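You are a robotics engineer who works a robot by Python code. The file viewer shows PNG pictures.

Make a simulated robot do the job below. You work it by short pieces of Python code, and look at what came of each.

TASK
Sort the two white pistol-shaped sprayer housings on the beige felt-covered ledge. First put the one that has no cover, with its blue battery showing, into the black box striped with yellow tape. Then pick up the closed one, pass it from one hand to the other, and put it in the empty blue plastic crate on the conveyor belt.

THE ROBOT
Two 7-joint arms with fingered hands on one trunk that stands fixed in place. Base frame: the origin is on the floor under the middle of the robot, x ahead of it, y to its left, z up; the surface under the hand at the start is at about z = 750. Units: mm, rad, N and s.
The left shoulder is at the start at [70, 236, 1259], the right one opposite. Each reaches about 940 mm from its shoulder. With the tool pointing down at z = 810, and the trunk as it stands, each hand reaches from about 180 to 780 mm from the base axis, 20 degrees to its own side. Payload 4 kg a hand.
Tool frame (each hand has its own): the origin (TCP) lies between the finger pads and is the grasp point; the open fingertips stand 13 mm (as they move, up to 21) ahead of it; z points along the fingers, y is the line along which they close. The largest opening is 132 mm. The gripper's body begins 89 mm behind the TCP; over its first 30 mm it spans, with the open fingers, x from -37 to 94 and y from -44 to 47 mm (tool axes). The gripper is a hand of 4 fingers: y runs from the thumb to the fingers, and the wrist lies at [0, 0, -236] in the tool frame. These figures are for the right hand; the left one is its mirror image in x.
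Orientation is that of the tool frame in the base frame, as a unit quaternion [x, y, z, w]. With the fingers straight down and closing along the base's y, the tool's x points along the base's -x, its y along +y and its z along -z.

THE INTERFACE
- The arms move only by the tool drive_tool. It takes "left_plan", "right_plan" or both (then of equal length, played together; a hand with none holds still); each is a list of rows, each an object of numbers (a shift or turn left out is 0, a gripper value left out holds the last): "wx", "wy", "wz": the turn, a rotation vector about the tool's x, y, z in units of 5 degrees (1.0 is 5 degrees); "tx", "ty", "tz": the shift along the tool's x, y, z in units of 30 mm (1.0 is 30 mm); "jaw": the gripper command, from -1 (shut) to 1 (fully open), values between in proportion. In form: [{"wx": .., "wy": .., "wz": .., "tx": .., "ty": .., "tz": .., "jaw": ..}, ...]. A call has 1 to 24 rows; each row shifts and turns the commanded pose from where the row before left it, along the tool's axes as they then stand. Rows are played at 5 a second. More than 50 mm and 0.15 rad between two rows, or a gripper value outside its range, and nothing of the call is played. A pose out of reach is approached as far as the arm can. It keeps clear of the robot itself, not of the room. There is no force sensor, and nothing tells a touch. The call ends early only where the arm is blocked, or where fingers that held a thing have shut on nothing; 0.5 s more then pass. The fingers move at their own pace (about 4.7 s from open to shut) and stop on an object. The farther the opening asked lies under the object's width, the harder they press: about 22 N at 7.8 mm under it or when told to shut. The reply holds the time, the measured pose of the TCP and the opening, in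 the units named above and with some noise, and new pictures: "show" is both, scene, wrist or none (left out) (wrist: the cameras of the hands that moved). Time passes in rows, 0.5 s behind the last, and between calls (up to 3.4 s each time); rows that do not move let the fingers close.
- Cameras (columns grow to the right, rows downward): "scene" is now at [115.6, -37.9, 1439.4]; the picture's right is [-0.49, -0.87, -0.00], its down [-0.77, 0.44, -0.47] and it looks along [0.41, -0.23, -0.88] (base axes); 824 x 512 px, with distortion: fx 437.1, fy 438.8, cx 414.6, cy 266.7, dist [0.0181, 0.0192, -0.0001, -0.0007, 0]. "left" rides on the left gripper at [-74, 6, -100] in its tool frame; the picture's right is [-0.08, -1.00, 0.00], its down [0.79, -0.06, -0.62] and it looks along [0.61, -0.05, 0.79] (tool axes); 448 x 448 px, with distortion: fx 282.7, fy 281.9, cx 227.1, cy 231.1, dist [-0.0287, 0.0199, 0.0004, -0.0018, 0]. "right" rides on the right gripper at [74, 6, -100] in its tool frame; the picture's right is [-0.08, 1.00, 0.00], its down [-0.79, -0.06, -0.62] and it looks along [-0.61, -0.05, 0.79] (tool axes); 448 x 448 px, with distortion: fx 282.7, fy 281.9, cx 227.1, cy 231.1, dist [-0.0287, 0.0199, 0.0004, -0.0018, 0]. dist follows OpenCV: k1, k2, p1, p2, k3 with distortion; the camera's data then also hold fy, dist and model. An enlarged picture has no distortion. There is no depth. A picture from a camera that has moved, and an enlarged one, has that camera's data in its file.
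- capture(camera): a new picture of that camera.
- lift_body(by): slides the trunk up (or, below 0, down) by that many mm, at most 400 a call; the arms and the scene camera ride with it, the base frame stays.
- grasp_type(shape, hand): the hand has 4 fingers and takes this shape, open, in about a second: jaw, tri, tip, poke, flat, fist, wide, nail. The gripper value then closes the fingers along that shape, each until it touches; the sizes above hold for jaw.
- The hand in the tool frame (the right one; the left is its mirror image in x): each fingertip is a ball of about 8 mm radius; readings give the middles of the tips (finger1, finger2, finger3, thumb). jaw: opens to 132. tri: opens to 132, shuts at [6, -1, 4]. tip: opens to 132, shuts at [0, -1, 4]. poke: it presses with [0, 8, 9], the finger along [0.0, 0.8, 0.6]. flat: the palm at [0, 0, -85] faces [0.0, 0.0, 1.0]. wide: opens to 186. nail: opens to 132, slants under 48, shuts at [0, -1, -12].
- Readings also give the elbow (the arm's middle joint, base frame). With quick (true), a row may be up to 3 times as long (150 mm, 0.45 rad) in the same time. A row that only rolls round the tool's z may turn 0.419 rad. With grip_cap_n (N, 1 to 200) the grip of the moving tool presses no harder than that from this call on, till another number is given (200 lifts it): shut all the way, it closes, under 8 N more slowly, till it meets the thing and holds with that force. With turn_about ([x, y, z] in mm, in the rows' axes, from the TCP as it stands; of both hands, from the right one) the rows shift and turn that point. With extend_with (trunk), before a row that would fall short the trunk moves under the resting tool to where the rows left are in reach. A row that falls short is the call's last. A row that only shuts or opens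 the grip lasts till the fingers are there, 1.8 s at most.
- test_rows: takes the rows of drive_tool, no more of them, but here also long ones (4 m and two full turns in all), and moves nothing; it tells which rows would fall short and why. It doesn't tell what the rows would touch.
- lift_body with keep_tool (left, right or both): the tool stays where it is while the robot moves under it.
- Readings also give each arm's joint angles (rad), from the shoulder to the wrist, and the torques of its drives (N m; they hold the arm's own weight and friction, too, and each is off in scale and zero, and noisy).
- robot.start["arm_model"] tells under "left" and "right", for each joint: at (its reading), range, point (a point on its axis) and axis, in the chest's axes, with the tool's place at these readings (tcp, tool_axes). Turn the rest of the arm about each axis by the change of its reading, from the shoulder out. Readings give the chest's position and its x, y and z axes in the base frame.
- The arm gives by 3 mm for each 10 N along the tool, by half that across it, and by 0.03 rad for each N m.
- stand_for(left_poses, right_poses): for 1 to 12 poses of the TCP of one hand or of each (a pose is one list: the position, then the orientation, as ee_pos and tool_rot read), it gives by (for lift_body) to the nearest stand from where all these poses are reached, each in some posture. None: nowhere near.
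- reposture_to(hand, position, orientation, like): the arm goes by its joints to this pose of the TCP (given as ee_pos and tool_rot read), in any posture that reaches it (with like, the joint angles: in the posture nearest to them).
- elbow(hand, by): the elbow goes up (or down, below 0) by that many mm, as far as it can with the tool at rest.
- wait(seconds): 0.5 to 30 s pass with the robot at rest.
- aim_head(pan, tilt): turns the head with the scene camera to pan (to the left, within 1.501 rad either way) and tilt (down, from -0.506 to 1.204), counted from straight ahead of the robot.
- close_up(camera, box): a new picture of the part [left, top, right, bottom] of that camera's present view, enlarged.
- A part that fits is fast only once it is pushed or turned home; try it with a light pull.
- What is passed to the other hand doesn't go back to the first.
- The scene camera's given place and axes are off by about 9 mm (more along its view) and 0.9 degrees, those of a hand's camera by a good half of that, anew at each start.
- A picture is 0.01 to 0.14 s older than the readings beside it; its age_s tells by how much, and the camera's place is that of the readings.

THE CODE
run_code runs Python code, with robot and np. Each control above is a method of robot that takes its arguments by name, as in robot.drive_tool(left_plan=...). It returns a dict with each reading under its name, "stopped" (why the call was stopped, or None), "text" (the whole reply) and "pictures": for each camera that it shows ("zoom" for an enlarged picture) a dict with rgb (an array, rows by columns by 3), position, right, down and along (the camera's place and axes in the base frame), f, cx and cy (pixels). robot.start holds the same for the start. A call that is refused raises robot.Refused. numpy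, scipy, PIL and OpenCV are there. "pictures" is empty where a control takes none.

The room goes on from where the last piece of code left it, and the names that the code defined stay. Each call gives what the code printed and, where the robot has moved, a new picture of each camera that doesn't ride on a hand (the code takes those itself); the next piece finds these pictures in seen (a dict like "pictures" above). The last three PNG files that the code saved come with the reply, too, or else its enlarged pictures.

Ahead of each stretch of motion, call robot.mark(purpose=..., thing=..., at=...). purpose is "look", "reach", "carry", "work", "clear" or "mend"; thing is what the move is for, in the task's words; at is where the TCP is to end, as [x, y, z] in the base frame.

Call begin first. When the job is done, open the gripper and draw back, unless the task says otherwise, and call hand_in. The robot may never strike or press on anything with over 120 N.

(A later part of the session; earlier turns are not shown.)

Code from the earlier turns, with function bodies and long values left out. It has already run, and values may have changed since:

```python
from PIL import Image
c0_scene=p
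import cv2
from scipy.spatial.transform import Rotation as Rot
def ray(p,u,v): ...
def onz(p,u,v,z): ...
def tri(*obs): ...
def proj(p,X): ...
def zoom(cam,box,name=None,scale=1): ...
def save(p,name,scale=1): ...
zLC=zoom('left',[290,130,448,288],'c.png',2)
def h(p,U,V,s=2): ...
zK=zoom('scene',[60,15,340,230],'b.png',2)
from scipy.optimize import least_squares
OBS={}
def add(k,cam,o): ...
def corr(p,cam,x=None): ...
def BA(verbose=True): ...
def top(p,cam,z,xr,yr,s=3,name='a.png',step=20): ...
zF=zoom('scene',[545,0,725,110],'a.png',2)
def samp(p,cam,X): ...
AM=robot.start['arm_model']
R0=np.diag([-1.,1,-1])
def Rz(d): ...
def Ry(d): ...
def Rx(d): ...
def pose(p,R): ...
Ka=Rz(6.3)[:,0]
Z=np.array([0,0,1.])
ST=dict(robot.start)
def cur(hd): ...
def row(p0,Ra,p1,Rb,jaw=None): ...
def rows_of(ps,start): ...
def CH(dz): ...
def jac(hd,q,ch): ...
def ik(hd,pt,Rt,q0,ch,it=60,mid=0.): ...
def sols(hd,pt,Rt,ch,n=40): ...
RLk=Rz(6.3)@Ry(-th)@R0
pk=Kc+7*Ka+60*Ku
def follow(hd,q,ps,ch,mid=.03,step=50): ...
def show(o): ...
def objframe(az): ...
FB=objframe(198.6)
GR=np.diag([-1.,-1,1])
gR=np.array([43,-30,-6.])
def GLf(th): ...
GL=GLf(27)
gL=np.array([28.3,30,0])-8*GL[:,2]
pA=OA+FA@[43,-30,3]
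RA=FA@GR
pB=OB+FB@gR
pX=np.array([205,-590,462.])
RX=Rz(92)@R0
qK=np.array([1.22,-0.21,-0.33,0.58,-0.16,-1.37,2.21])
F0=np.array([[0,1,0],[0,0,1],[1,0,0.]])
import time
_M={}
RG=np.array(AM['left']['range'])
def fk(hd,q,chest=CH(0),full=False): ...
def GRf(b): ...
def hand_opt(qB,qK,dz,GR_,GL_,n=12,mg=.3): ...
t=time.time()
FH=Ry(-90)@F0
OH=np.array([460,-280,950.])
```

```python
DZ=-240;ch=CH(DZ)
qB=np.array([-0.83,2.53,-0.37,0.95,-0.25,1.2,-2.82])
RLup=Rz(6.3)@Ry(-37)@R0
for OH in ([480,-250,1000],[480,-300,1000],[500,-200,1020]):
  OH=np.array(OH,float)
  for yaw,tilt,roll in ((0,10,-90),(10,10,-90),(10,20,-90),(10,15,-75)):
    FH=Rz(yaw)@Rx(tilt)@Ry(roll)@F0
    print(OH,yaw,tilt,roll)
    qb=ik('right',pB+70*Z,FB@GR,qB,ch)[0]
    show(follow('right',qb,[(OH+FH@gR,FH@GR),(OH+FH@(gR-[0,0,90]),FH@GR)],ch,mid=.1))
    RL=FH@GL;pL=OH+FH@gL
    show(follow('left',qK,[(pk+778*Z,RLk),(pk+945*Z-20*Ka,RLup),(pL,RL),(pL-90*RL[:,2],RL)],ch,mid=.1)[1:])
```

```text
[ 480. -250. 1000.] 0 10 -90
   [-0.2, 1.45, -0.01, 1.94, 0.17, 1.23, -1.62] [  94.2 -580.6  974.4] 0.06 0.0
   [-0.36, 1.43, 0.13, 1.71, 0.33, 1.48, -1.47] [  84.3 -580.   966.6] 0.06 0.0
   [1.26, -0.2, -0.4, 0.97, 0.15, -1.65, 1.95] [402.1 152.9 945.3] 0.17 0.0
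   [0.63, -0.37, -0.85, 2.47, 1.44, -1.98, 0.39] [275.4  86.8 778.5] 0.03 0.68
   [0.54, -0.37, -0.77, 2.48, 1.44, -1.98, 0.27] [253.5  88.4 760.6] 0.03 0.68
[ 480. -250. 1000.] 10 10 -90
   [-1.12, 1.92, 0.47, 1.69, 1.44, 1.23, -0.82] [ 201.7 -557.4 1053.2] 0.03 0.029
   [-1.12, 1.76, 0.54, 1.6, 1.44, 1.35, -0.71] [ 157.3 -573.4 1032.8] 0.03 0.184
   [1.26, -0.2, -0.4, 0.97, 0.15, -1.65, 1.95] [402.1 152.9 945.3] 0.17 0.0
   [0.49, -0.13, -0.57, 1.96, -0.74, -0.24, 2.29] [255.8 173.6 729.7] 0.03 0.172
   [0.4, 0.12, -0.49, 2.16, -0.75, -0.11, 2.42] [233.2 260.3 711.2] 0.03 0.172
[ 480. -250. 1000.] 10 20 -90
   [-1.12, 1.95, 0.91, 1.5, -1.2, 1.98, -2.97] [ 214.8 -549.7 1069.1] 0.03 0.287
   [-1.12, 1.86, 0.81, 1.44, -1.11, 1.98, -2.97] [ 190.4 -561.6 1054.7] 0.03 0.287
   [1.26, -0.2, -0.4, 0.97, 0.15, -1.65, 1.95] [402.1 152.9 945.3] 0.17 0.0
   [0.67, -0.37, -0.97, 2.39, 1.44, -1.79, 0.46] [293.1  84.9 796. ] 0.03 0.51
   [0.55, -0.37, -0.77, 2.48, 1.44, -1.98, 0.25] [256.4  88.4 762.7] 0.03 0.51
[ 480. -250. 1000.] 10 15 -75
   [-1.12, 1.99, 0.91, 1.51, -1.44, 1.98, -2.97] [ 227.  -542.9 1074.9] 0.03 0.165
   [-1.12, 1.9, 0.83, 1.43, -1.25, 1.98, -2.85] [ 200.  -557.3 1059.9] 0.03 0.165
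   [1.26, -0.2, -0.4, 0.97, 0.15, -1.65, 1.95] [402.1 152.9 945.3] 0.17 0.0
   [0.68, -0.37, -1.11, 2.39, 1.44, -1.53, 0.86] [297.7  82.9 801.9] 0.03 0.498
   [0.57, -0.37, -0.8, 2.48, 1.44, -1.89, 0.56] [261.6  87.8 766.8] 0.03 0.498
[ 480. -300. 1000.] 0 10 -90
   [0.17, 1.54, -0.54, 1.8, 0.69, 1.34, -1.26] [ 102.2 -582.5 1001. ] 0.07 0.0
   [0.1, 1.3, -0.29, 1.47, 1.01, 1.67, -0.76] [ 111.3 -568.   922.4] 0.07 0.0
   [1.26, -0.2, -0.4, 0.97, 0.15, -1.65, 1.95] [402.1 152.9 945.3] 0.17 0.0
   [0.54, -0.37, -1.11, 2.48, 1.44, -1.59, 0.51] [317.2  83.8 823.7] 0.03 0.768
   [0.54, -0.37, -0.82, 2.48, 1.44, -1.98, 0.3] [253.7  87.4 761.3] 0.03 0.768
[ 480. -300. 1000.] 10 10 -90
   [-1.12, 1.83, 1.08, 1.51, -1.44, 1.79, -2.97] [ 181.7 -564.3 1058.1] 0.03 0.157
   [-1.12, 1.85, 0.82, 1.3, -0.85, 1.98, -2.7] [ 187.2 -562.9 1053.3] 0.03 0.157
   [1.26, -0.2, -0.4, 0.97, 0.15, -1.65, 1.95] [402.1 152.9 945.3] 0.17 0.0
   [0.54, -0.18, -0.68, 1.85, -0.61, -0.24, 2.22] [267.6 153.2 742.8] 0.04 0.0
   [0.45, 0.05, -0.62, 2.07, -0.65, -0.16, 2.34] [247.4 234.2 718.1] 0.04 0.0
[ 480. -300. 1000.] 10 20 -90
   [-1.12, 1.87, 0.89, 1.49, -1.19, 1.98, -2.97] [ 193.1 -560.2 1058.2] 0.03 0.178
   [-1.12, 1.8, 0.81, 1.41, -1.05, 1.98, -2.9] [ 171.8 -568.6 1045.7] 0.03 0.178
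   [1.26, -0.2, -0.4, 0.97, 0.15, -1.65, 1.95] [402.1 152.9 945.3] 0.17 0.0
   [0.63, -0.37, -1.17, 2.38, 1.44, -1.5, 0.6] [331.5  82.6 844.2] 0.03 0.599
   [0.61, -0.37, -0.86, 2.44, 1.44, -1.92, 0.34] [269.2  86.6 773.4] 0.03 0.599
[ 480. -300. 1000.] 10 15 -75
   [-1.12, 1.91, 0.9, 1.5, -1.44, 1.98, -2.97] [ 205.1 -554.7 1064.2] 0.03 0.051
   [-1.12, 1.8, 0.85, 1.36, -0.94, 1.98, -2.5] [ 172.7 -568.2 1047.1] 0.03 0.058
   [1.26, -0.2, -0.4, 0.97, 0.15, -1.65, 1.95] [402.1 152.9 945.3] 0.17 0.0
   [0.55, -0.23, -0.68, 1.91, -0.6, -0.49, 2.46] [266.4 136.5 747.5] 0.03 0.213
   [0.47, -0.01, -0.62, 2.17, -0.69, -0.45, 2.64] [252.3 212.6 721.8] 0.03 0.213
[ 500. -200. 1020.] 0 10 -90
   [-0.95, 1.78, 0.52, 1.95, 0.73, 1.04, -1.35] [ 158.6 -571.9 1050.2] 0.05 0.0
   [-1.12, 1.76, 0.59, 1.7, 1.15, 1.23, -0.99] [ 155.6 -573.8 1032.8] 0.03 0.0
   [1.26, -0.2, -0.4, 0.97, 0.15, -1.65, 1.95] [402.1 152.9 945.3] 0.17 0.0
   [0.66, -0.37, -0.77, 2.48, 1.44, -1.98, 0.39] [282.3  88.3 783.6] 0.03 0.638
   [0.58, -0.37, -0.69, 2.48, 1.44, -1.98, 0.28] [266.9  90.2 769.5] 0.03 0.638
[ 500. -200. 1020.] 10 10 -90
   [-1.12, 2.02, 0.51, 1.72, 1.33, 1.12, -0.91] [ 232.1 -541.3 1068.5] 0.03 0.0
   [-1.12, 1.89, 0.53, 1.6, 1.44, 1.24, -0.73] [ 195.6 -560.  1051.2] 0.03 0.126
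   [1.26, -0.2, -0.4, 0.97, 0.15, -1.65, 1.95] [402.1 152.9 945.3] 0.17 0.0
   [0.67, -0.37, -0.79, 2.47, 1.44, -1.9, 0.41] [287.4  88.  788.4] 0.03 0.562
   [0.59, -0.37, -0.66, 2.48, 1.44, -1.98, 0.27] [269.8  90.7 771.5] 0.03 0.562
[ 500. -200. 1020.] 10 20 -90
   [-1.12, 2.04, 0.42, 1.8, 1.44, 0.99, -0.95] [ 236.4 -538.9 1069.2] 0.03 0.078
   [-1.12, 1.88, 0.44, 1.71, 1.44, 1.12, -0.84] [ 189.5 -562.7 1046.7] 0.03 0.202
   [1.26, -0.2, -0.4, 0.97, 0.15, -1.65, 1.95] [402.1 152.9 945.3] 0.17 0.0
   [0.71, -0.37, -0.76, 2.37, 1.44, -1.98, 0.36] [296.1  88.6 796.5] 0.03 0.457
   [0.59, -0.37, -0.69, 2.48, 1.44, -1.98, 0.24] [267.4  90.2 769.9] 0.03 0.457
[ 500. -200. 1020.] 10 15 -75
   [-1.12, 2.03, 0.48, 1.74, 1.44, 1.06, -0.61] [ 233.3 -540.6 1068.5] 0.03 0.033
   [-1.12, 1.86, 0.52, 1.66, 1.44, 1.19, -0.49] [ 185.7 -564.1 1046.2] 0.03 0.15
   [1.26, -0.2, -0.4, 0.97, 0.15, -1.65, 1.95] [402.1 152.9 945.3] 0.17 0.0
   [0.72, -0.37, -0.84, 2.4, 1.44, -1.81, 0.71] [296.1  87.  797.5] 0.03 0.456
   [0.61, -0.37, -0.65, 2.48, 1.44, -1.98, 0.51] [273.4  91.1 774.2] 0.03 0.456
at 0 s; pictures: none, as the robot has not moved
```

```python
def ledge_clear(pts,tcp):
    c=np.r_[np.linspace(pts[1],pts[3],6),np.linspace(pts[3],pts[4],8),np.linspace(pts[5],tcp,5)]
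    return np.hypot(np.maximum(393-c[:,0],0),np.maximum(c[:,2]-750,0)).min()
qKup=np.array([1.26,-0.2,-0.4,0.97,0.15,-1.65,1.95])
def hand_opt2(n=10,mg=.25):
    rs=np.random.RandomState(1);out=[]
    def f(x):
        pr,Rr,ppr,_=fk('right',x[:7],ch,True);pl,Rl,ppl,_=fk('left',x[7:],ch,True)
        F=Rr@GR.T;O=pr-F@gR;E=(F@GL).T@Rl
        return np.r_[(O+F@gL-pl)/3,(E-np.eye(3)).ravel()*60,(x[:7]-qB)*.7,x[7:]-qK,max(0,950-O[2])/20,max(0,430-O[0])/20,max(0,O[0]-600)/20,max(0,x[5]-1.15)*10,max(0,135-ledge_clear(ppl,pl))/10,max(0,O[2]-1080)/20]
    lo=np.tile(RG[:,0]+mg,2);hi=np.tile(RG[:,1]-mg,2)
    for i in range(n):
        r=least_squares(f,np.clip(np.r_[-0.2,1.45,0,1.94,0.17,1.23,-1.62,0.65,-0.1,-1.05,1.65,-0.32,0.04,2.12]+rs.randn(14)*.5,lo+.01,hi-.01),bounds=(lo,hi),max_nfev=200)
        if all(abs(r.x-o[1]).max()>.3 for o in out): out.append((r.cost,r.x))
    out.sort(key=lambda o:o[0])
    for c,x in out[:3]:
        pr,Rr,pp,_=fk('right',x[:7],ch,True);F=Rr@GR.T;O=pr-F@gR
        print(round(c,1),'R',x[:7].round(2).tolist(),'L',x[7:].round(2).tolist(),'\n    O',O,'e1',F[:,0].round(2).tolist(),'e2',F[:,1].round(2).tolist(),'e3',F[:,2].round(2).tolist(),'elb',pp[3],fk('left',x[7:],ch,True)[2][3])
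    return out
o=hand_opt2();x=o[0][1];qRH,qLH=x[:7],x[7:]
pr,Rr=fk('right',qRH,ch);pl,Rl=fk('left',qLH,ch)
show(follow('right',qRH,[(pr-60*Rr[:,2],Rr),(pr-120*Rr[:,2],Rr)],ch))
show(follow('left',qLH,[(pl-60*Rl[:,2],Rl),(pl-120*Rl[:,2],Rl),(pl-200*Rl[:,2],Rl)],ch))
for a in np.linspace(0,1,7):
    p,R,pts,_=fk('left',qLH*(1-a)+qKup*a,ch,True);print('L',p,R[:,2].round(2).tolist(),pts[3],round(ledge_clear(pts,p)))
for a in np.linspace(0,1,7):
    p,R,pts,_=fk('right',qb*(1-a)+qRH*a,ch,True);print('R',p,R[:,2].round(2).tolist(),pts[3],round(ledge_clear(pts,p)))
```

```text
3.1 R [0.17, 1.09, -0.0, 1.76, -0.32, 1.16, -1.81] L [1.08, -0.15, -0.54, 1.3, -1.04, 0.18, 2.41] 
    O [ 553.8 -295.2 1038.1] e1 [-0.99, 0.16, -0.02] e2 [-0.08, -0.36, 0.93] e3 [0.14, 0.92, 0.37] elb [ 129.6 -543.6  867.3] [385.7 166.6 884.7]
4.3 R [0.14, 1.17, 0.1, 2.02, -1.01, 1.19, -1.67] L [0.31, 0.18, -0.87, 2.26, -0.13, -0.31, 2.65] 
    O [ 429.8 -193.2  956.1] e1 [-0.83, -0.17, 0.52] e2 [0.52, 0.09, 0.85] e3 [-0.19, 0.98, 0.02] elb [ 120.5 -557.5  895.3] [197.9 273.  696.3]
4.4 R [-0.17, 1.59, 0.31, 2.12, -0.38, 1.2, -1.4] L [0.3, 0.15, -0.83, 2.25, -0.1, -0.08, 2.53] 
    O [ 425.9 -177.2 1012.4] e1 [-0.92, -0.11, 0.38] e2 [0.34, 0.24, 0.91] e3 [-0.19, 0.97, -0.18] elb [ 103.5 -582.7 1032.3] [194.9 264.2 694.3]
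   [0.08, 1.14, 0.04, 1.64, -0.29, 1.33, -1.82] [ 114.6 -551.8  879.6] 0.68 0.0
   [0.05, 1.18, 0.03, 1.48, -0.26, 1.5, -1.83] [ 109.4 -557.6  891.8] 0.51 0.0
   [1.05, -0.03, -0.51, 1.39, -1.09, 0.24, 2.46] [386.7 209.7 872.4] 0.31 0.0
   [1.03, 0.09, -0.47, 1.46, -1.13, 0.33, 2.49] [384.1 252.9 865.9] 0.31 0.0
   [1.02, 0.25, -0.43, 1.49, -1.18, 0.47, 2.49] [375.8 307.8 865.1] 0.28 0.0
L [ 524.9 -293.6 1064.7] [-0.16, -0.98, 0.1] [385.7 166.6 884.7] 135
L [ 638.1 -286.7 1071.7] [0.22, -0.97, 0.05] [389.2 164.5 894.5] 145
L [ 740.2 -243.3 1069.3] [0.56, -0.83, -0.04] [392.5 162.4 904.3] 154
L [ 815.7 -173.3 1052.7] [0.8, -0.58, -0.18] [395.4 160.4 914.3] 164
L [ 854.   -92.9 1021.7] [0.88, -0.3, -0.37] [398.  158.3 924.3] 174
L [852.5 -19.7 981.5] [0.8, -0.06, -0.59] [400.2 156.2 934.3] 184
L [816.2  31.2 941.4] [0.59, 0.07, -0.8] [402.2 154.2 944.4] 191
R [ 553.4 -672.6  852.5] [-0.0, 0.0, -1.0] [ 296.1 -443.5 1187.1] 103
R [ 508.4 -655.5  815.3] [0.12, 0.28, -0.95] [ 231.3 -502.6 1177.4] 65
R [ 495.4 -600.2  789.4] [0.26, 0.54, -0.8] [ 171.1 -547.  1141.4] 39
R [ 506.2 -521.1  792.7] [0.37, 0.75, -0.55] [ 125.2 -574.3 1083.5] 43
R [ 524.5 -433.3  833.7] [0.39, 0.89, -0.24] [ 101.3 -583.  1011.6] 84
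R [ 531.6 -350.5  909.5] [0.32, 0.94, 0.09] [ 102.9 -572.5  935.9] 139
R [ 512.8 -283.2 1007.2] [0.14, 0.92, 0.37] [ 129.6 -543.6  867.3] 168
at 0 s; pictures: none, as the robot has not moved
```

```python
FH=Rr@GR.T;OH=pr-FH@gR
qW=follow('left',qLH,[(pl-300*Rl[:,2],Rl)],ch)[-1][0]
pW,RW=fk('left',qW,CH(0));print(qW.round(2).tolist(),pW)
q0=np.array(ST['left_joint angles'])
for a in np.linspace(0,1,7):
    p,R,pts,_=fk('left',q0*(1-a)+qW*a,CH(0),True);print(p,R[:,2].round(2).tolist(),R[:,1].round(2).tolist(),pts[3])
def upd(r,hands=('left','right')):
    ST.update({k:v for k,v in r.items() if k not in('pictures',)})
    print('t',r.get('time_s'),'stopped',r['stopped'],'chest',ST['chest position'])
    for hd in hands: print(hd,ST[hd+'_ee_pos'],ST[hd+'_tool_rot'],'open',ST[hd+'_opening'],'\n  q',ST[hd+'_joint angles'],'\n  tau',ST[hd+'_joint torques'],'\n  tips',ST[hd+'_fingertips'],'elbow',ST[hd+'_elbow'])
    return r
robot.mark(purpose='clear',thing='left hand, away from over the housing with no cover',at=pW.tolist())
r=upd(robot.reposture_to(hand='left',position=pW.tolist(),orientation=pose(pW,RW)[3:],like=qW.tolist()))
```

```text
[1.03, 0.43, -0.4, 1.43, -1.27, 0.67, 2.42] [ 572.3    1.2 1276. ]
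[ 561.8  -69.1 1183.5] [0.0, -0.0, -1.0] [-0.0, 1.0, -0.0] [ 300.   130.8 1500.8]
[ 489.6 -148.2 1141.2] [-0.25, -0.23, -0.94] [-0.56, 0.83, -0.06] [ 352.5  162.8 1452.4]
[ 436.4 -198.9 1159.7] [-0.44, -0.45, -0.77] [-0.87, 0.42, 0.26] [ 391.6  198.5 1392.2]
[ 425.  -210.7 1210.6] [-0.54, -0.65, -0.54] [-0.69, -0.03, 0.73] [ 414.1  237.9 1323.7]
[ 456.7 -179.  1260.7] [-0.52, -0.81, -0.28] [-0.05, -0.3, 0.95] [ 417.1  280.4 1251.1]
[ 514.4 -105.8 1285.4] [-0.38, -0.92, -0.06] [0.66, -0.31, 0.69] [ 399.1  324.9 1180.4]
[ 572.3    1.2 1276. ] [-0.16, -0.98, 0.1] [0.99, -0.16, 0.02] [ 360.8  369.8 1118.5]
Traceback (most recent call last):
  File "code18", line 13, in <module>
    r=upd(robot.reposture_to(hand='left',position=pW.tolist(),orientation=pose(pW,RW)[3:],like=qW.tolist()))
          ~~~~~~~~~~~~~~~~~~^^^^^^^^^^^^^^^^^^^^^^^^^^^^^^^^^^^^^^^^^^^^^^^^^^^^^^^^^^^^^^^^^^^^^^^^^^^^^^^
Refused: it found no way there; nothing moved
at 0 s; pictures: scene
```

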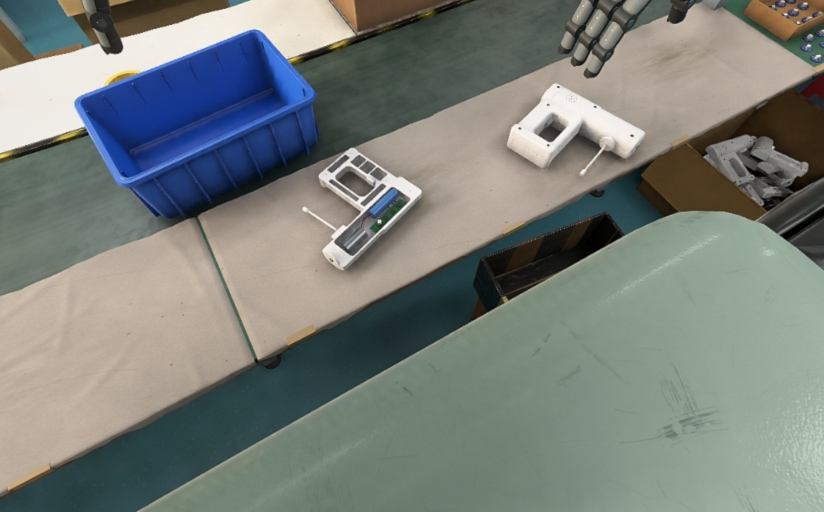

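```python
def dev(hd,qa,qb_,c):
    ps=np.array([fk(hd,qa*(1-a)+qb_*a,c)[0] for a in np.linspace(0,1,21)]);ln=np.linspace(ps[0],ps[-1],41)
    return round(float(np.linalg.norm(ps[:,None]-ln,axis=2).min(1).max())),round(float(min(ps[0,2],ps[-1,2])-ps[:,2].min()))
for q,el in sols('left',pW,RW,CH(0),80): print(q.round(2).tolist(),dev('left',q0,q,CH(0)))
show(follow('left',q0,[(pW,RW),(pl-DZ*Z,Rl)],CH(0),mid=.1))
path=[(pW,RW),(pl-DZ*Z,Rl)]+[fk('left',qLH*(1-a)+qKup*a,CH(0)) for a in np.linspace(0,1,7)[1:]]+[(pk+(778-DZ)*Z,RLk)]
print(robot.test_rows(left_plan=rows_of(path,cur('left')))['text'])
```

```text
[1.96, 0.58, -2.44, 1.46, 1.14, 0.73, -2.52] elbow [ 358.7  409.4 1352.9] margin 0.12
   [1.81, 0.73, -2.07, 1.54, 0.72, 0.87, -2.75] elbow [ 344.5  446.3 1309.5] margin 0.25
   [1.63, 0.8, -1.74, 1.58, 0.34, 0.93, -2.96] elbow [ 336.3  461.9 1269.6] margin 0.04
   [1.29, 0.76, -1.12, 1.58, -0.37, 0.93, 2.92] elbow [ 336.   453.9 1196.9] margin 0.09
   [1.14, 0.65, -0.8, 1.54, -0.76, 0.86, 2.69] elbow [ 344.   428.7 1159.6] margin 0.31
   [1.02, 0.42, -0.38, 1.42, -1.29, 0.65, 2.41] elbow [ 361.7  366.2 1116.9] margin 0.17
[1.96, 0.58, -2.44, 1.46, 1.14, 0.73, -2.52] (54, 23)
[1.81, 0.73, -2.07, 1.54, 0.72, 0.87, -2.75] (44, 26)
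[1.63, 0.8, -1.74, 1.58, 0.34, 0.93, -2.96] (62, 31)
[1.29, 0.76, -1.12, 1.58, -0.37, 0.93, 2.92] (119, 39)
[1.14, 0.65, -0.8, 1.54, -0.76, 0.86, 2.69] (153, 42)
[1.02, 0.42, -0.38, 1.42, -1.29, 0.65, 2.41] (201, 43)
   [1.63, 0.79, -1.75, 1.58, 0.35, 0.93, -2.96] [ 336.5  461.7 1270.5] 0.04 0.0
   [1.76, 0.15, -1.85, 1.41, 0.43, 0.44, -2.87] [ 414.6  259.  1316.2] 0.04 0.0
left hand would fall short: row 9 (row 9: joint 3 at its end (1 is at the shoulder); short by 20.0 mm and 0.035 rad; another posture of the arm reaches the last pose; with extend_with the robot looks for a place from which the rows are in reach)
left fingertips at the last pose, as now bent (base frame): [[848.0, 107.0, 1024.0], [827.0, 105.0, 1014.0], [807.0, 103.0, 1003.0], [843.0, -44.0, 1015.0]]
at 0 s; pictures: scene
```

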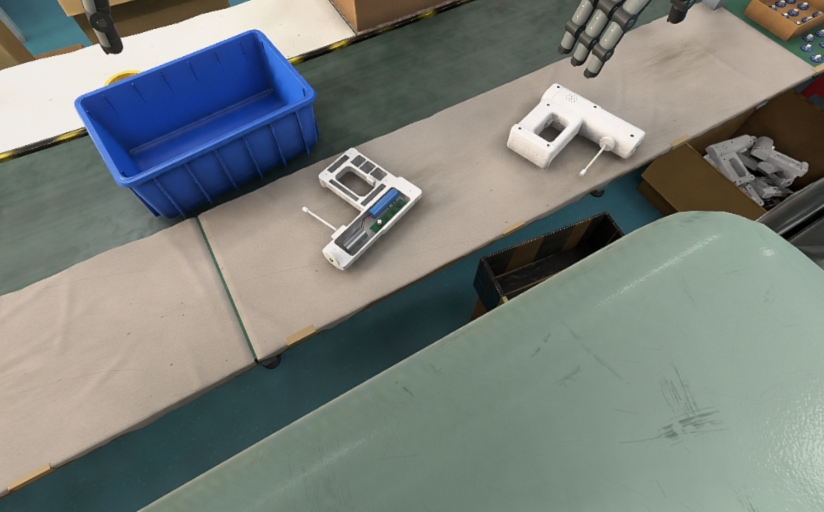

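```python
qW=np.array([1.14,0.65,-0.8,1.54,-0.76,0.86,2.69])
r=upd(robot.reposture_to(hand='left',position=pW.tolist(),orientation=pose(pW,RW)[3:],like=qW.tolist()))
print(robot.test_rows(left_plan=rows_of(path,cur('left')))['text'])
```

```text
Traceback (most recent call last):
  File "code20", line 2, in <module>
    r=upd(robot.reposture_to(hand='left',position=pW.tolist(),orientation=pose(pW,RW)[3:],like=qW.tolist()))
          ~~~~~~~~~~~~~~~~~~^^^^^^^^^^^^^^^^^^^^^^^^^^^^^^^^^^^^^^^^^^^^^^^^^^^^^^^^^^^^^^^^^^^^^^^^^^^^^^^
Refused: it found no way there; nothing moved
at 0 s; pictures: scene
```

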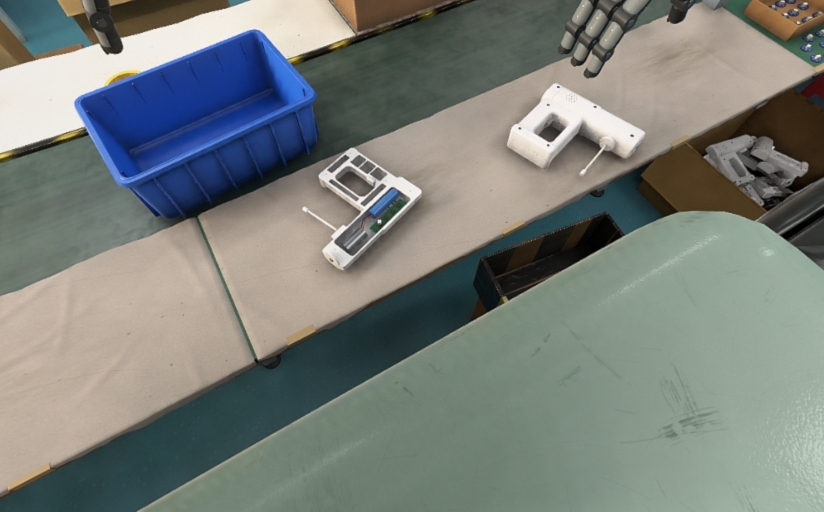

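```python
def wait_opt(dmax):
    def f(q):
        al=np.linspace(0,1,11)
        ps=np.array([fk('left',q0*(1-a)+q*a,CH(0))[0] for a in al]);ln=np.linspace(ps[0],ps[-1],11)
        p,R,pts,_=fk('left',q,ch,True)
        return np.r_[q-qLH,np.maximum(np.linalg.norm(ps-ln,axis=1)-dmax,0)/10,np.maximum(min(ps[0,2],ps[-1,2])-ps[:,2]-15,0)/5,max(0,20-p[1])/10,max(0,980-p[2])/10,max(0,p[0]-600)/10,max(0,135-ledge_clear(pts,p))/10,max(0,p[2]-1080)/10]
    r=least_squares(f,qW,bounds=(RG[:,0]+.25,RG[:,1]-.25));q=r.x
    p,R,pts,_=fk('left',q,CH(0),True)
    print(dmax,round(r.cost,2),q.round(2).tolist(),p,'z',R[:,2].round(2).tolist(),'y',R[:,1].round(2).tolist(),pts[3],dev('left',q0,q,CH(0)),'turn left',np.degrees(Rot.from_matrix(R@Rl.T).magnitude()).round())
    return q
W={d:wait_opt(d) for d in(130,100,70)}
```

```text
130 0.62 [1.58, 0.64, -0.94, 1.46, -1.22, 0.57, 2.41] [ 600.2   19.8 1303.1] z [0.05, -0.9, -0.42] y [0.95, -0.09, 0.3] [ 364.4  423.2 1280.6] (84, 16) turn left 37.0
100 0.78 [1.67, 0.64, -1.14, 1.45, -1.22, 0.59, 2.41] [ 600.2   19.8 1256.2] z [0.03, -0.83, -0.56] y [0.96, -0.13, 0.25] [ 364.3  419.4 1303.1] (54, 15) turn left 43.0
70 0.98 [1.82, 0.61, -1.35, 1.49, -1.22, 0.52, 2.41] [ 600.1   19.8 1219.9] z [0.08, -0.69, -0.72] y [0.94, -0.18, 0.28] [ 363.2  408.4 1339.8] (29, 15) turn left 56.0
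at 0 s; pictures: none, as the robot has not moved
```

```python
qW=W[130];pW,RW=fk('left',qW,CH(0))
o=follow('left',qW,path[1:],CH(0),mid=.05);show(o)
if o[-1][3]<.01:
    robot.mark(purpose='clear',thing='left hand, away from over the housing with no cover',at=pW.tolist())
    r=upd(robot.reposture_to(hand='left',position=pW.tolist(),orientation=pose(pW,RW)[3:],like=qW.tolist()))
    print(robot.test_rows(left_plan=rows_of(path[1:],cur('left')))['text'])
```

```text
[1.2, 0.01, -0.84, 1.36, -0.74, 0.35, 2.62] [ 402.8  214.5 1152.8] 0.34 0.0
   [1.22, -0.02, -0.8, 1.28, -0.64, 0.02, 2.55] [ 405.2  207.  1162.4] 0.34 0.0
   [1.25, -0.04, -0.75, 1.21, -0.55, -0.32, 2.49] [ 407.1  200.  1171.8] 0.34 0.0
   [1.27, -0.06, -0.68, 1.13, -0.48, -0.65, 2.45] [ 408.4  193.1 1180.4] 0.34 0.0
   [1.29, -0.09, -0.61, 1.05, -0.45, -0.97, 2.45] [ 409.9  187.9 1190. ] 0.32 0.0
   [1.3, -0.13, -0.47, 0.98, -0.45, -1.31, 2.44] [ 408.9  177.2 1193.8] 0.27 0.0
   [1.28, -0.18, -0.31, 0.94, -0.38, -1.64, 2.4] [ 405.9  162.6 1192.8] 0.22 0.0
   [1.23, -0.21, -0.33, 0.59, -0.18, -1.39, 2.23] [ 399.6  152.3 1175.8] 0.19 0.0
t 5.8 stopped None chest [5.0, -1.3, 1259.2]
left [600.9, 21.2, 1304.3] [0.674, 0.508, -0.297, 0.447] open 131.9 
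  q [1.588, 0.658, -0.948, 1.477, -1.196, 0.576, 2.429] 
  tau [21.26, -0.23, 8.66, -0.13, 1.6, 0.41, 0.06] 
  tips [[-22.9, 73.7, 5.1], [-0.4, 74.2, 4.7], [23.2, 73.7, 4.5], [0.5, -76.2, 4.2]] elbow [358.8, 430.3, 1283.1]
right [402.0, -508.4, 1099.0] [0.001, 1.0, 0.001, -0.001] open 132.0 
  q [-0.042, 2.133, 0.024, 1.908, -1.342, 0.52, 0.417] 
  tau [10.3, 15.89, 7.8, -1.48, 0.34, -0.36, 0.04] 
  tips [[23.3, 73.4, 4.2], [-0.4, 73.4, 4.8], [-23.3, 73.8, 5.0], [-0.6, -74.4, 4.3]] elbow [108.1, -529.9, 1443.2]
every row is in reach
left fingertips at the last pose, as now bent (base frame): [[850.0, 105.0, 1024.0], [830.0, 102.0, 1013.0], [809.0, 100.0, 1003.0], [845.0, -47.0, 1014.0]]
at 6 s; pictures: scene
```

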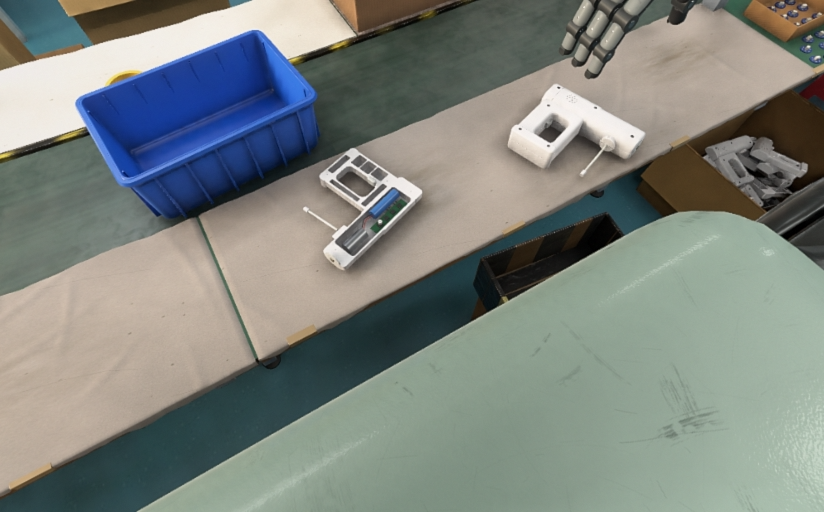

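```python
c1_left=robot.capture(camera='left')['pictures']['left'];save(c1_left,'a.png',2)
print(proj(corr(c1_left,'left'),[[720,120,880],[950,-190,880],[930,150,880],[750,-210,880]]))
```

```text
[[221.8 398.8]
 [120.3 249.3]
 [108.6 422.9]
 [202.  228.2]]
at 6 s; pictures: a.png
```

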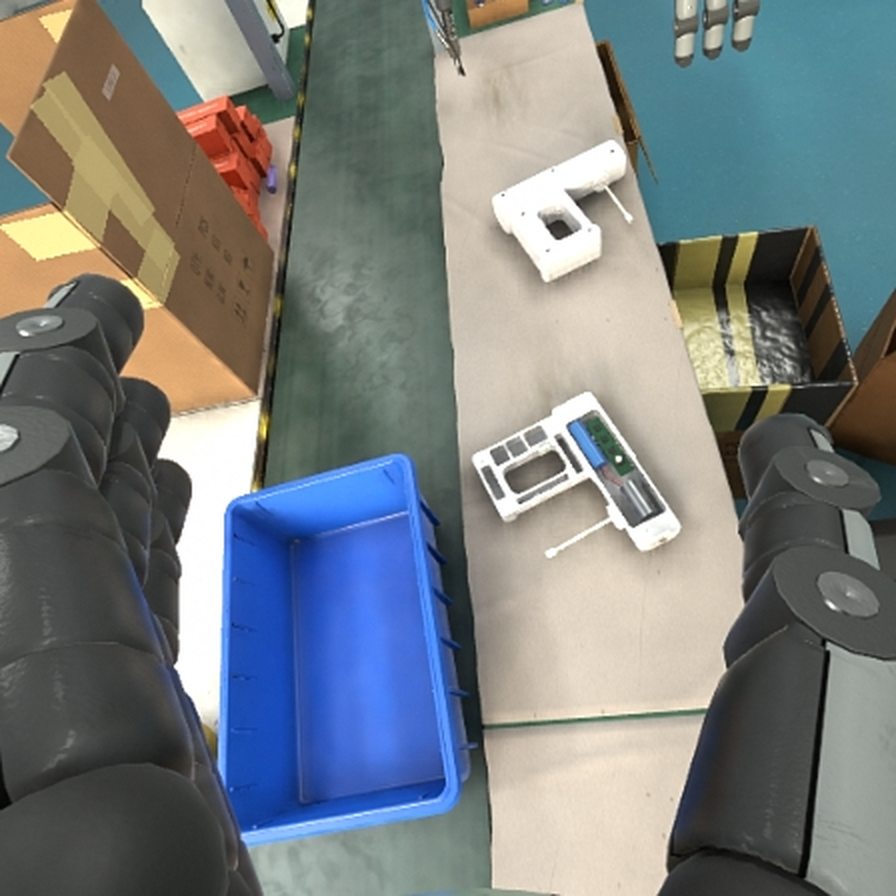

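```python
zL2K=zoom('left',[75,220,285,430],'a.png',2)
zL2A=zoom('left',[220,170,360,310],'b.png',2)
zL2B=zoom('left',[195,0,440,245],'c.png',2)
```

```text
at 6 s; pictures: a.png, b.png, c.png
```

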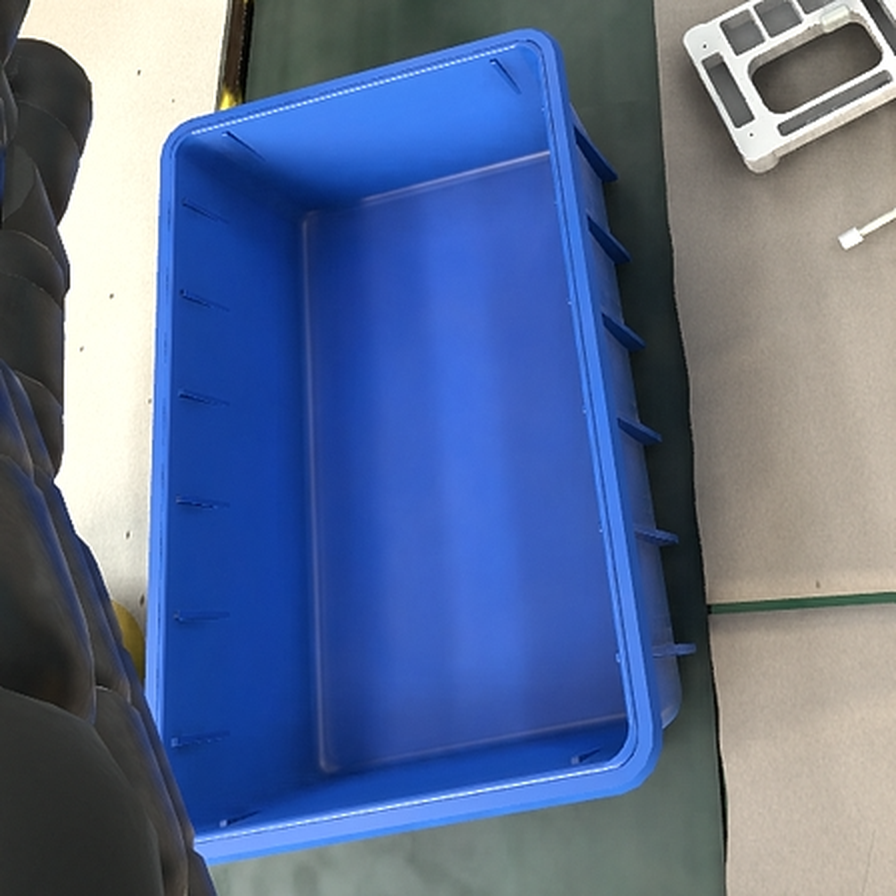

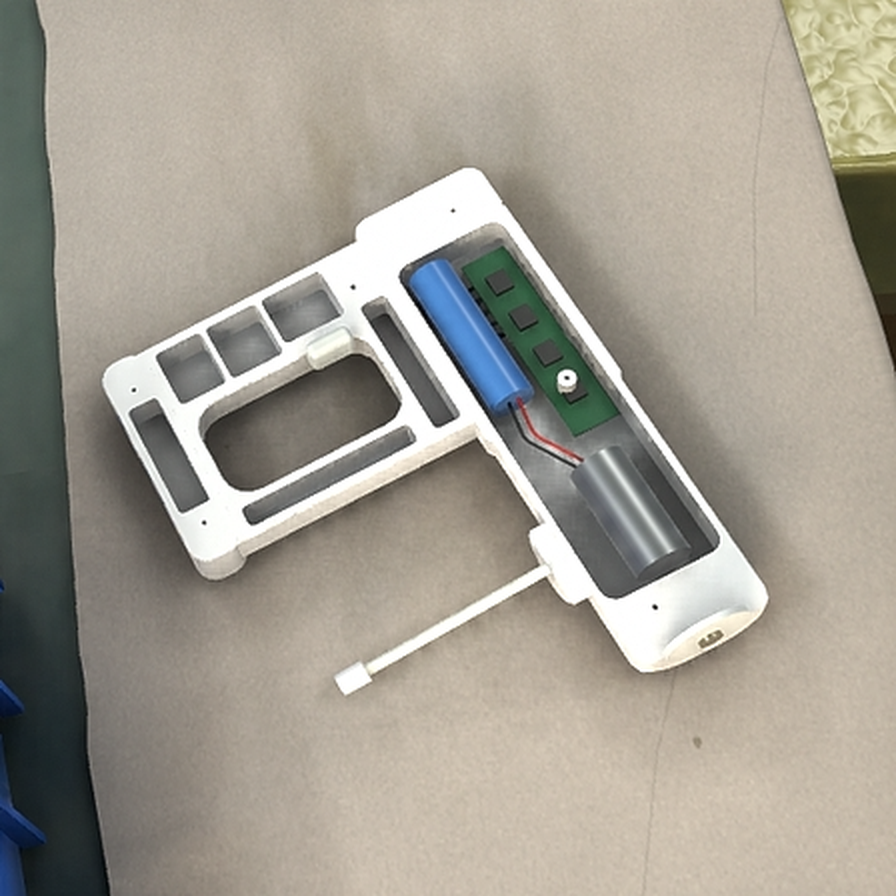

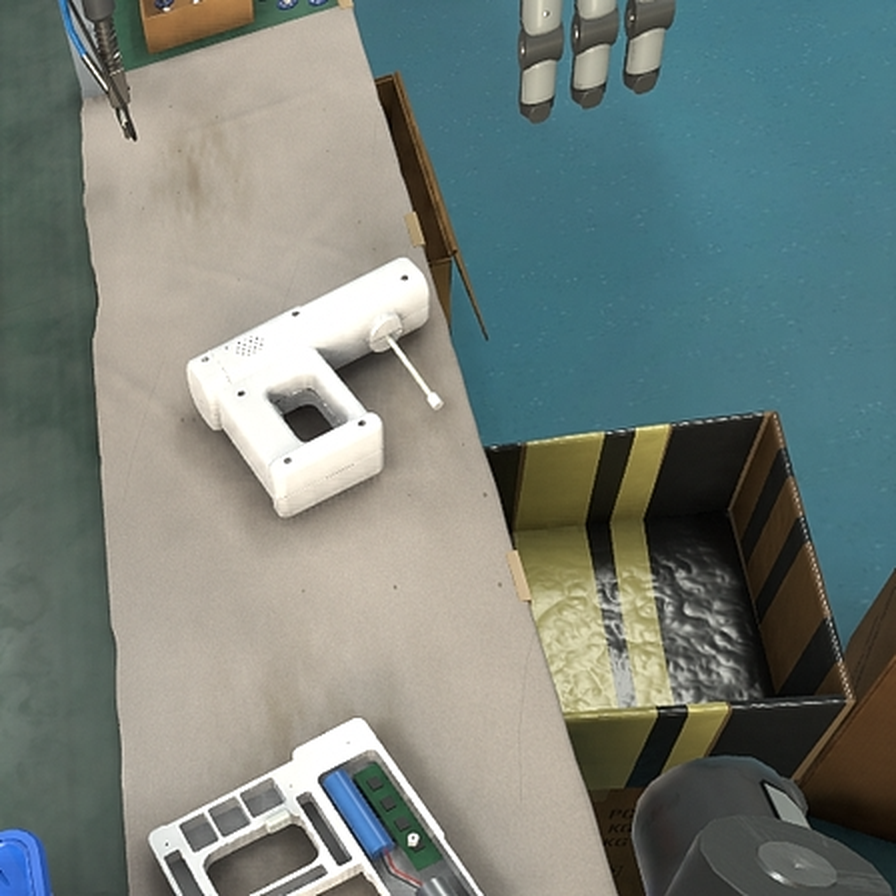

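```python
for k,a in {'Ahole_nose':(655,607),'Ahole_rear':(453,210),'Ahole_grip':(353,287),'Aknob':(567,378),'T2':(698,742)}.items(): add(k,'left',h(zL2A,*a))
add('Afoot_r','left',h(zL2A,133,390));add('Afoot_r','scene',h(zK,1528,654));add('Afoot_f','left',h(zL2A,204,523));add('Afoot_f','scene',h(zK,1413,751))
for k,a in {'Bnose':(404,278),'Bmid':(296,314),'Brear':(205,359),'Bgrip':(241,393),'Bfoot_r':(288,461),'Bfoot_f':(362,423),'Ts5':(395,587),'Ts1':(499,585),'Ts2':(485,495)}.items(): add(k,'left',h(zL2B,*a))
add('T1','left',h(zL2K,818,584))
for i,(a,b) in enumerate([((369,390),(176,742)),((506,333),(178,618)),((638,280),(180,500)),((764,226),(182,395)),((886,176),(184,293)),((1004,128),(186,202)),((448,744),(575,761)),((297,467),(224,824)),((1304,348),(492,61)),((1109,127),(226,134))]):
    add('Kin%d'%i,'scene',h(zK,*a));add('Kin%d'%i,'left',h(zL2K,*b))
for i,(a,b) in enumerate([((741,958),(696,649)),((868,893),(678,541)),((989,831),(661,440)),((1106,771),(645,346)),((1219,712),(630,260)),((1329,657),(616,179))]):
    add('Kout%d'%i,'scene',h(zK,*a));add('Kout%d'%i,'left',h(zL2K,*b))
add('Cnl','left',h(zL2B,853,700));add('Cnl','left',h(zLC,135,521))
for k,a,b in [('Cf1',(643,517),(640,367)),('Cf2',(611,520),(674,320)),('Cf3',(586,523),(698,284)),('Cr1',(671,424),(762,490)),('Cr2',(637,428),(803,443)),('Cr3',(605,431),(835,401))]:
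    add(k,'left',h(zL2B,*a));add(k,'left',h(zLC,*b))
P=BA()
cK=corr(zL2K,'left');ck=corr(zK,'scene')
print('floor corners',tri(h(cK,326,768),h(ck,490,651)),tri(h(cK,306,216),h(ck,1143,355)))
print('hang',[onz(*h(corr(zL2B,'left'),133,140),z) for z in(800,900,1000,1100)])
print('post',onz(*h(corr(zF,'scene'),1523,126),750))
```

```text
scene [-0.25, 0.6, 0.02] [9.1 4.1 9.8]
left [-0.49, -0.17, 0.22] [-2.5 -1.  -3.8]
right [0.29, -0.25, -0.66] [-1.4  1.1 -6.5]
ztable 749.2510985569224 cost 340.51108054409485
Ahole_nose [ 502.4 -118.6  776.1] [0.1 0.4 0.6]
Ahole_rear [ 546.3 -292.5  776. ] [0.3 0.2 0.4]
Ahole_grip [ 589.7 -265.3  776.1] [0.1 0.1 0. ]
Aknob [ 516.2 -211.9  775.4] [0.1 0.7 0.8]
Atubetip [ 611.5 -109.2  766. ] [1.1 0.6]
Atubebase [ 535.6 -137.5  775.3] [0.5 0.3]
Bnose [ 434.  -717.7  800.6] [0.3 0.3 0.4]
Bmid [ 527.3 -706.3  801.6] [0.2 0.3 0.7]
Brear [ 608.8 -678.4  801.3] [0.6 0.2 0.4]
Bgrip [ 582.8 -634.   795.8] [0.1 0.3 0.6]
Bfoot_r [ 555.1 -541.5  801.4] [0.3 0.3 0.5]
Bfoot_f [ 493.5 -562.8  802. ] [0.3 0.2 0.3]
Btip [ 427.9 -608.8  764.2] [0.2 0.1]
Btubebase [ 453.4 -682.2  778.4] [0.8 0.4]
T0 [592.7  -4.4 749.1] [0.3 0.2]
T1 [581.3  64.6 748.2] [  1.3   2.  130.2]
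T2 [494.9 -75.9 749.4] [0.5 0.7 1.2]
T3 [549.4 141.8 749.3] [0.3 0.2]
T4 [527.8 146.3 749.1] [0.1 0.1]
T5 [541.5 175.7 749.1] [0.2 0.2]
T6 [455.8 184.6 749. ] [0.2 0.2]
T7 [420.2 110.1 749.4] [0.1 0.1]
T8 [419.3  47.7 749.6] [0.4 0.3]
T9 [408.1  17.2 749.1] [0.3 0.3]
T10 [408.7 -30.3 748.8] [0.3 0.3]
Ts1 [ 414.1 -422.2  749.7] [0.1 0.9 0.  0.9]
Ts2 [ 406.7 -511.9  749.7] [0.3 0.9 0.5 0.2]
Ts3 [ 412.2 -569.4  749.3] [0.4 0.2]
Ts4 [ 462.6 -528.4  749. ] [0.5 0.3]
Ts5 [ 489.2 -439.4  749.3] [0.2 0.1 0.2]
Ts6 [ 558.6 -453.6  749.1] [0.5 0.3]
Tt1 [ 403.8 -450.4  749.8] [1.1 0.6 0.7]
Tt2 [ 403.2 -403.5  749.6] [0.5 0.3]
Cfr [ 410.7 -767.1  543.7] [0.7 0.4]
Cliner [ 354.5 -753.4  551.4] [0.1 0.1]
Clinel [ 396.3 -421.7  548.4] [0.6 0.4]
Afoot_r [ 681.8 -235.2  775.7] [0.1 0.1]
Afoot_f [ 658.5 -173.9  776.3] [0.1 0.1]
Kin0 [932.1 112.7 866. ] [0.1 0.1]
Kin1 [938.4  61.8 865.5] [1.2 0.7]
Kin2 [944.7   9.5 864.9] [0.3 0.2]
Kin3 [950.2 -41.4 865.4] [1.4 0.9]
Kin4 [955.  -93.8 866.6] [0. 0.]
Kin5 [ 960.7 -145.1  866.4] [0.1 0. ]
Kin6 [745.7 126.1 866.2] [0.2 0.1]
Kin7 [905.  144.4 865.3] [0. 0.]
Kin8 [ 783.9 -201.9  864.8] [0.5 0.3]
Kin9 [ 941.1 -182.6  865.8] [0.3 0.2]
Kout0 [716.3  88.6 748.4] [0.1 0.1]
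Kout1 [722.5  37.  747.8] [0.5 0.4]
Kout2 [728.6 -14.7 747.5] [0.1 0. ]
Kout3 [734.9 -66.6 747.2] [0.4 0.3]
Kout4 [ 741.4 -118.1  746.7] [0.1 0. ]
Kout5 [ 748.1 -170.1  745.2] [0.2 0.1]
Cnl [ 115.1 -381.9  549.9] [1.1 0.9]
Cf1 [ 170.8 -718.   430.1] [0.6 0.5]
Cf2 [ 198.8 -732.3  418.6] [0.6 0.5]
Cf3 [ 227.4 -729.5  425.5] [0.5 0.4]
Cr1 [ 166.6 -727.4  554.8] [0.5 0.4]
Cr2 [ 192.1 -744.1  542.8] [1.2 1. ]
Cr3 [ 228.5 -733.8  557.8] [0.3 0.3]
floor corners (array([916.4, 134.5, 751.7]), [0.2, 0.2]) (array([ 950.8, -168.6,  752.5]), [2.1, 2.1])
hang [array([  651.7, -1022.8,   800. ]), array([ 639.7, -842.9,  900. ]), array([ 627.6, -663. , 1000. ]), array([ 615.6, -483.1, 1100. ])]
post [  670.5 -1221.3   750. ]
at 6 s; pictures: none, as the robot has not moved
```

```python
OBS['T0'].append(OBS['T1'].pop())
P=BA(False)
for k in ('Ahole_grip','Ahole_nose','Bgrip','Kin0','Kin5','Kin6','Kin8','Kout0','Kout5','Cnl','Cf1','Cf3'): print(k,P[k])
H=np.array([onz(*h(corr(zL2B,'left'),133,140),z) for z in range(760,1101,40)])
for nm,cam,p in(('a.png','scene',c0_scene),('b.png','right',c0_right)):
    im=cv2.resize(p['rgb'],None,fx=2,fy=2)
    for X,uv in zip(H,proj(corr(p,cam),H)):
        print(cam,X,uv);c=tuple(int(v*2) for v in uv);cv2.circle(im,c,4,(255,0,0),1);cv2.putText(im,str(int(X[2])),c,0,.5,(255,255,0),1)
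    Image.fromarray(im).save(nm)
zoom('left',[190,0,270,80],'c.png',2)
```

```text
scene [-0.23, 0.66, 0.05] [8.4 4.6 9.5]
left [-0.44, -0.12, 0.25] [-3.  -0.6 -3.6]
right [0.31, -0.29, -0.63] [-1.6  1.  -6.7]
ztable 748.9901582420758 cost 530.4536528083236
Ahole_grip [ 589.6 -265.5  775.8]
Ahole_nose [ 502.3 -118.6  775.9]
Bgrip [ 582.4 -634.5  795.6]
Kin0 [932.4 112.3 865.7]
Kin5 [ 960.8 -145.5  866.2]
Kin6 [746.2 125.9 865.7]
Kin8 [ 784.  -202.3  864.6]
Kout0 [716.7  88.4 747.9]
Kout5 [ 748.2 -170.5  744.8]
Cnl [ 113.  -383.5  546.8]
Cf1 [ 167.  -724.   423.1]
Cf3 [ 224.  -735.9  418.1]
scene [  655.7 -1095.7   760. ] [680.9  27. ]
scene [  651.  -1023.7   800. ] [668.7  21.6]
scene [ 646.2 -951.6  840. ] [655.2  15.5]
scene [ 641.5 -879.6  880. ] [640.    8.7]
scene [ 636.8 -807.5  920. ] [622.9   0.9]
scene [ 632.  -735.4  960. ] [603.5  -7.9]
scene [ 627.3 -663.4 1000. ] [581.3 -18.2]
scene [ 622.6 -591.3 1040. ] [555.5 -30.1]
scene [ 617.9 -519.3 1080. ] [525.4 -44.3]
right [  655.7 -1095.7   760. ] [-44.3 240.7]
right [  651.  -1023.7   800. ] [-26.3 250.1]
right [ 646.2 -951.6  840. ] [ -5.8 260.8]
right [ 641.5 -879.6  880. ] [ 17.8 273.4]
right [ 636.8 -807.5  920. ] [ 45.6 288.1]
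right [ 632.  -735.4  960. ] [ 78.7 305.9]
right [ 627.3 -663.4 1000. ] [119.2 327.4]
right [ 622.6 -591.3 1040. ] [169.5 354.1]
right [ 617.9 -519.3 1080. ] [233.6 387.9]
at 6 s; pictures: a.png, b.png, c.png
```

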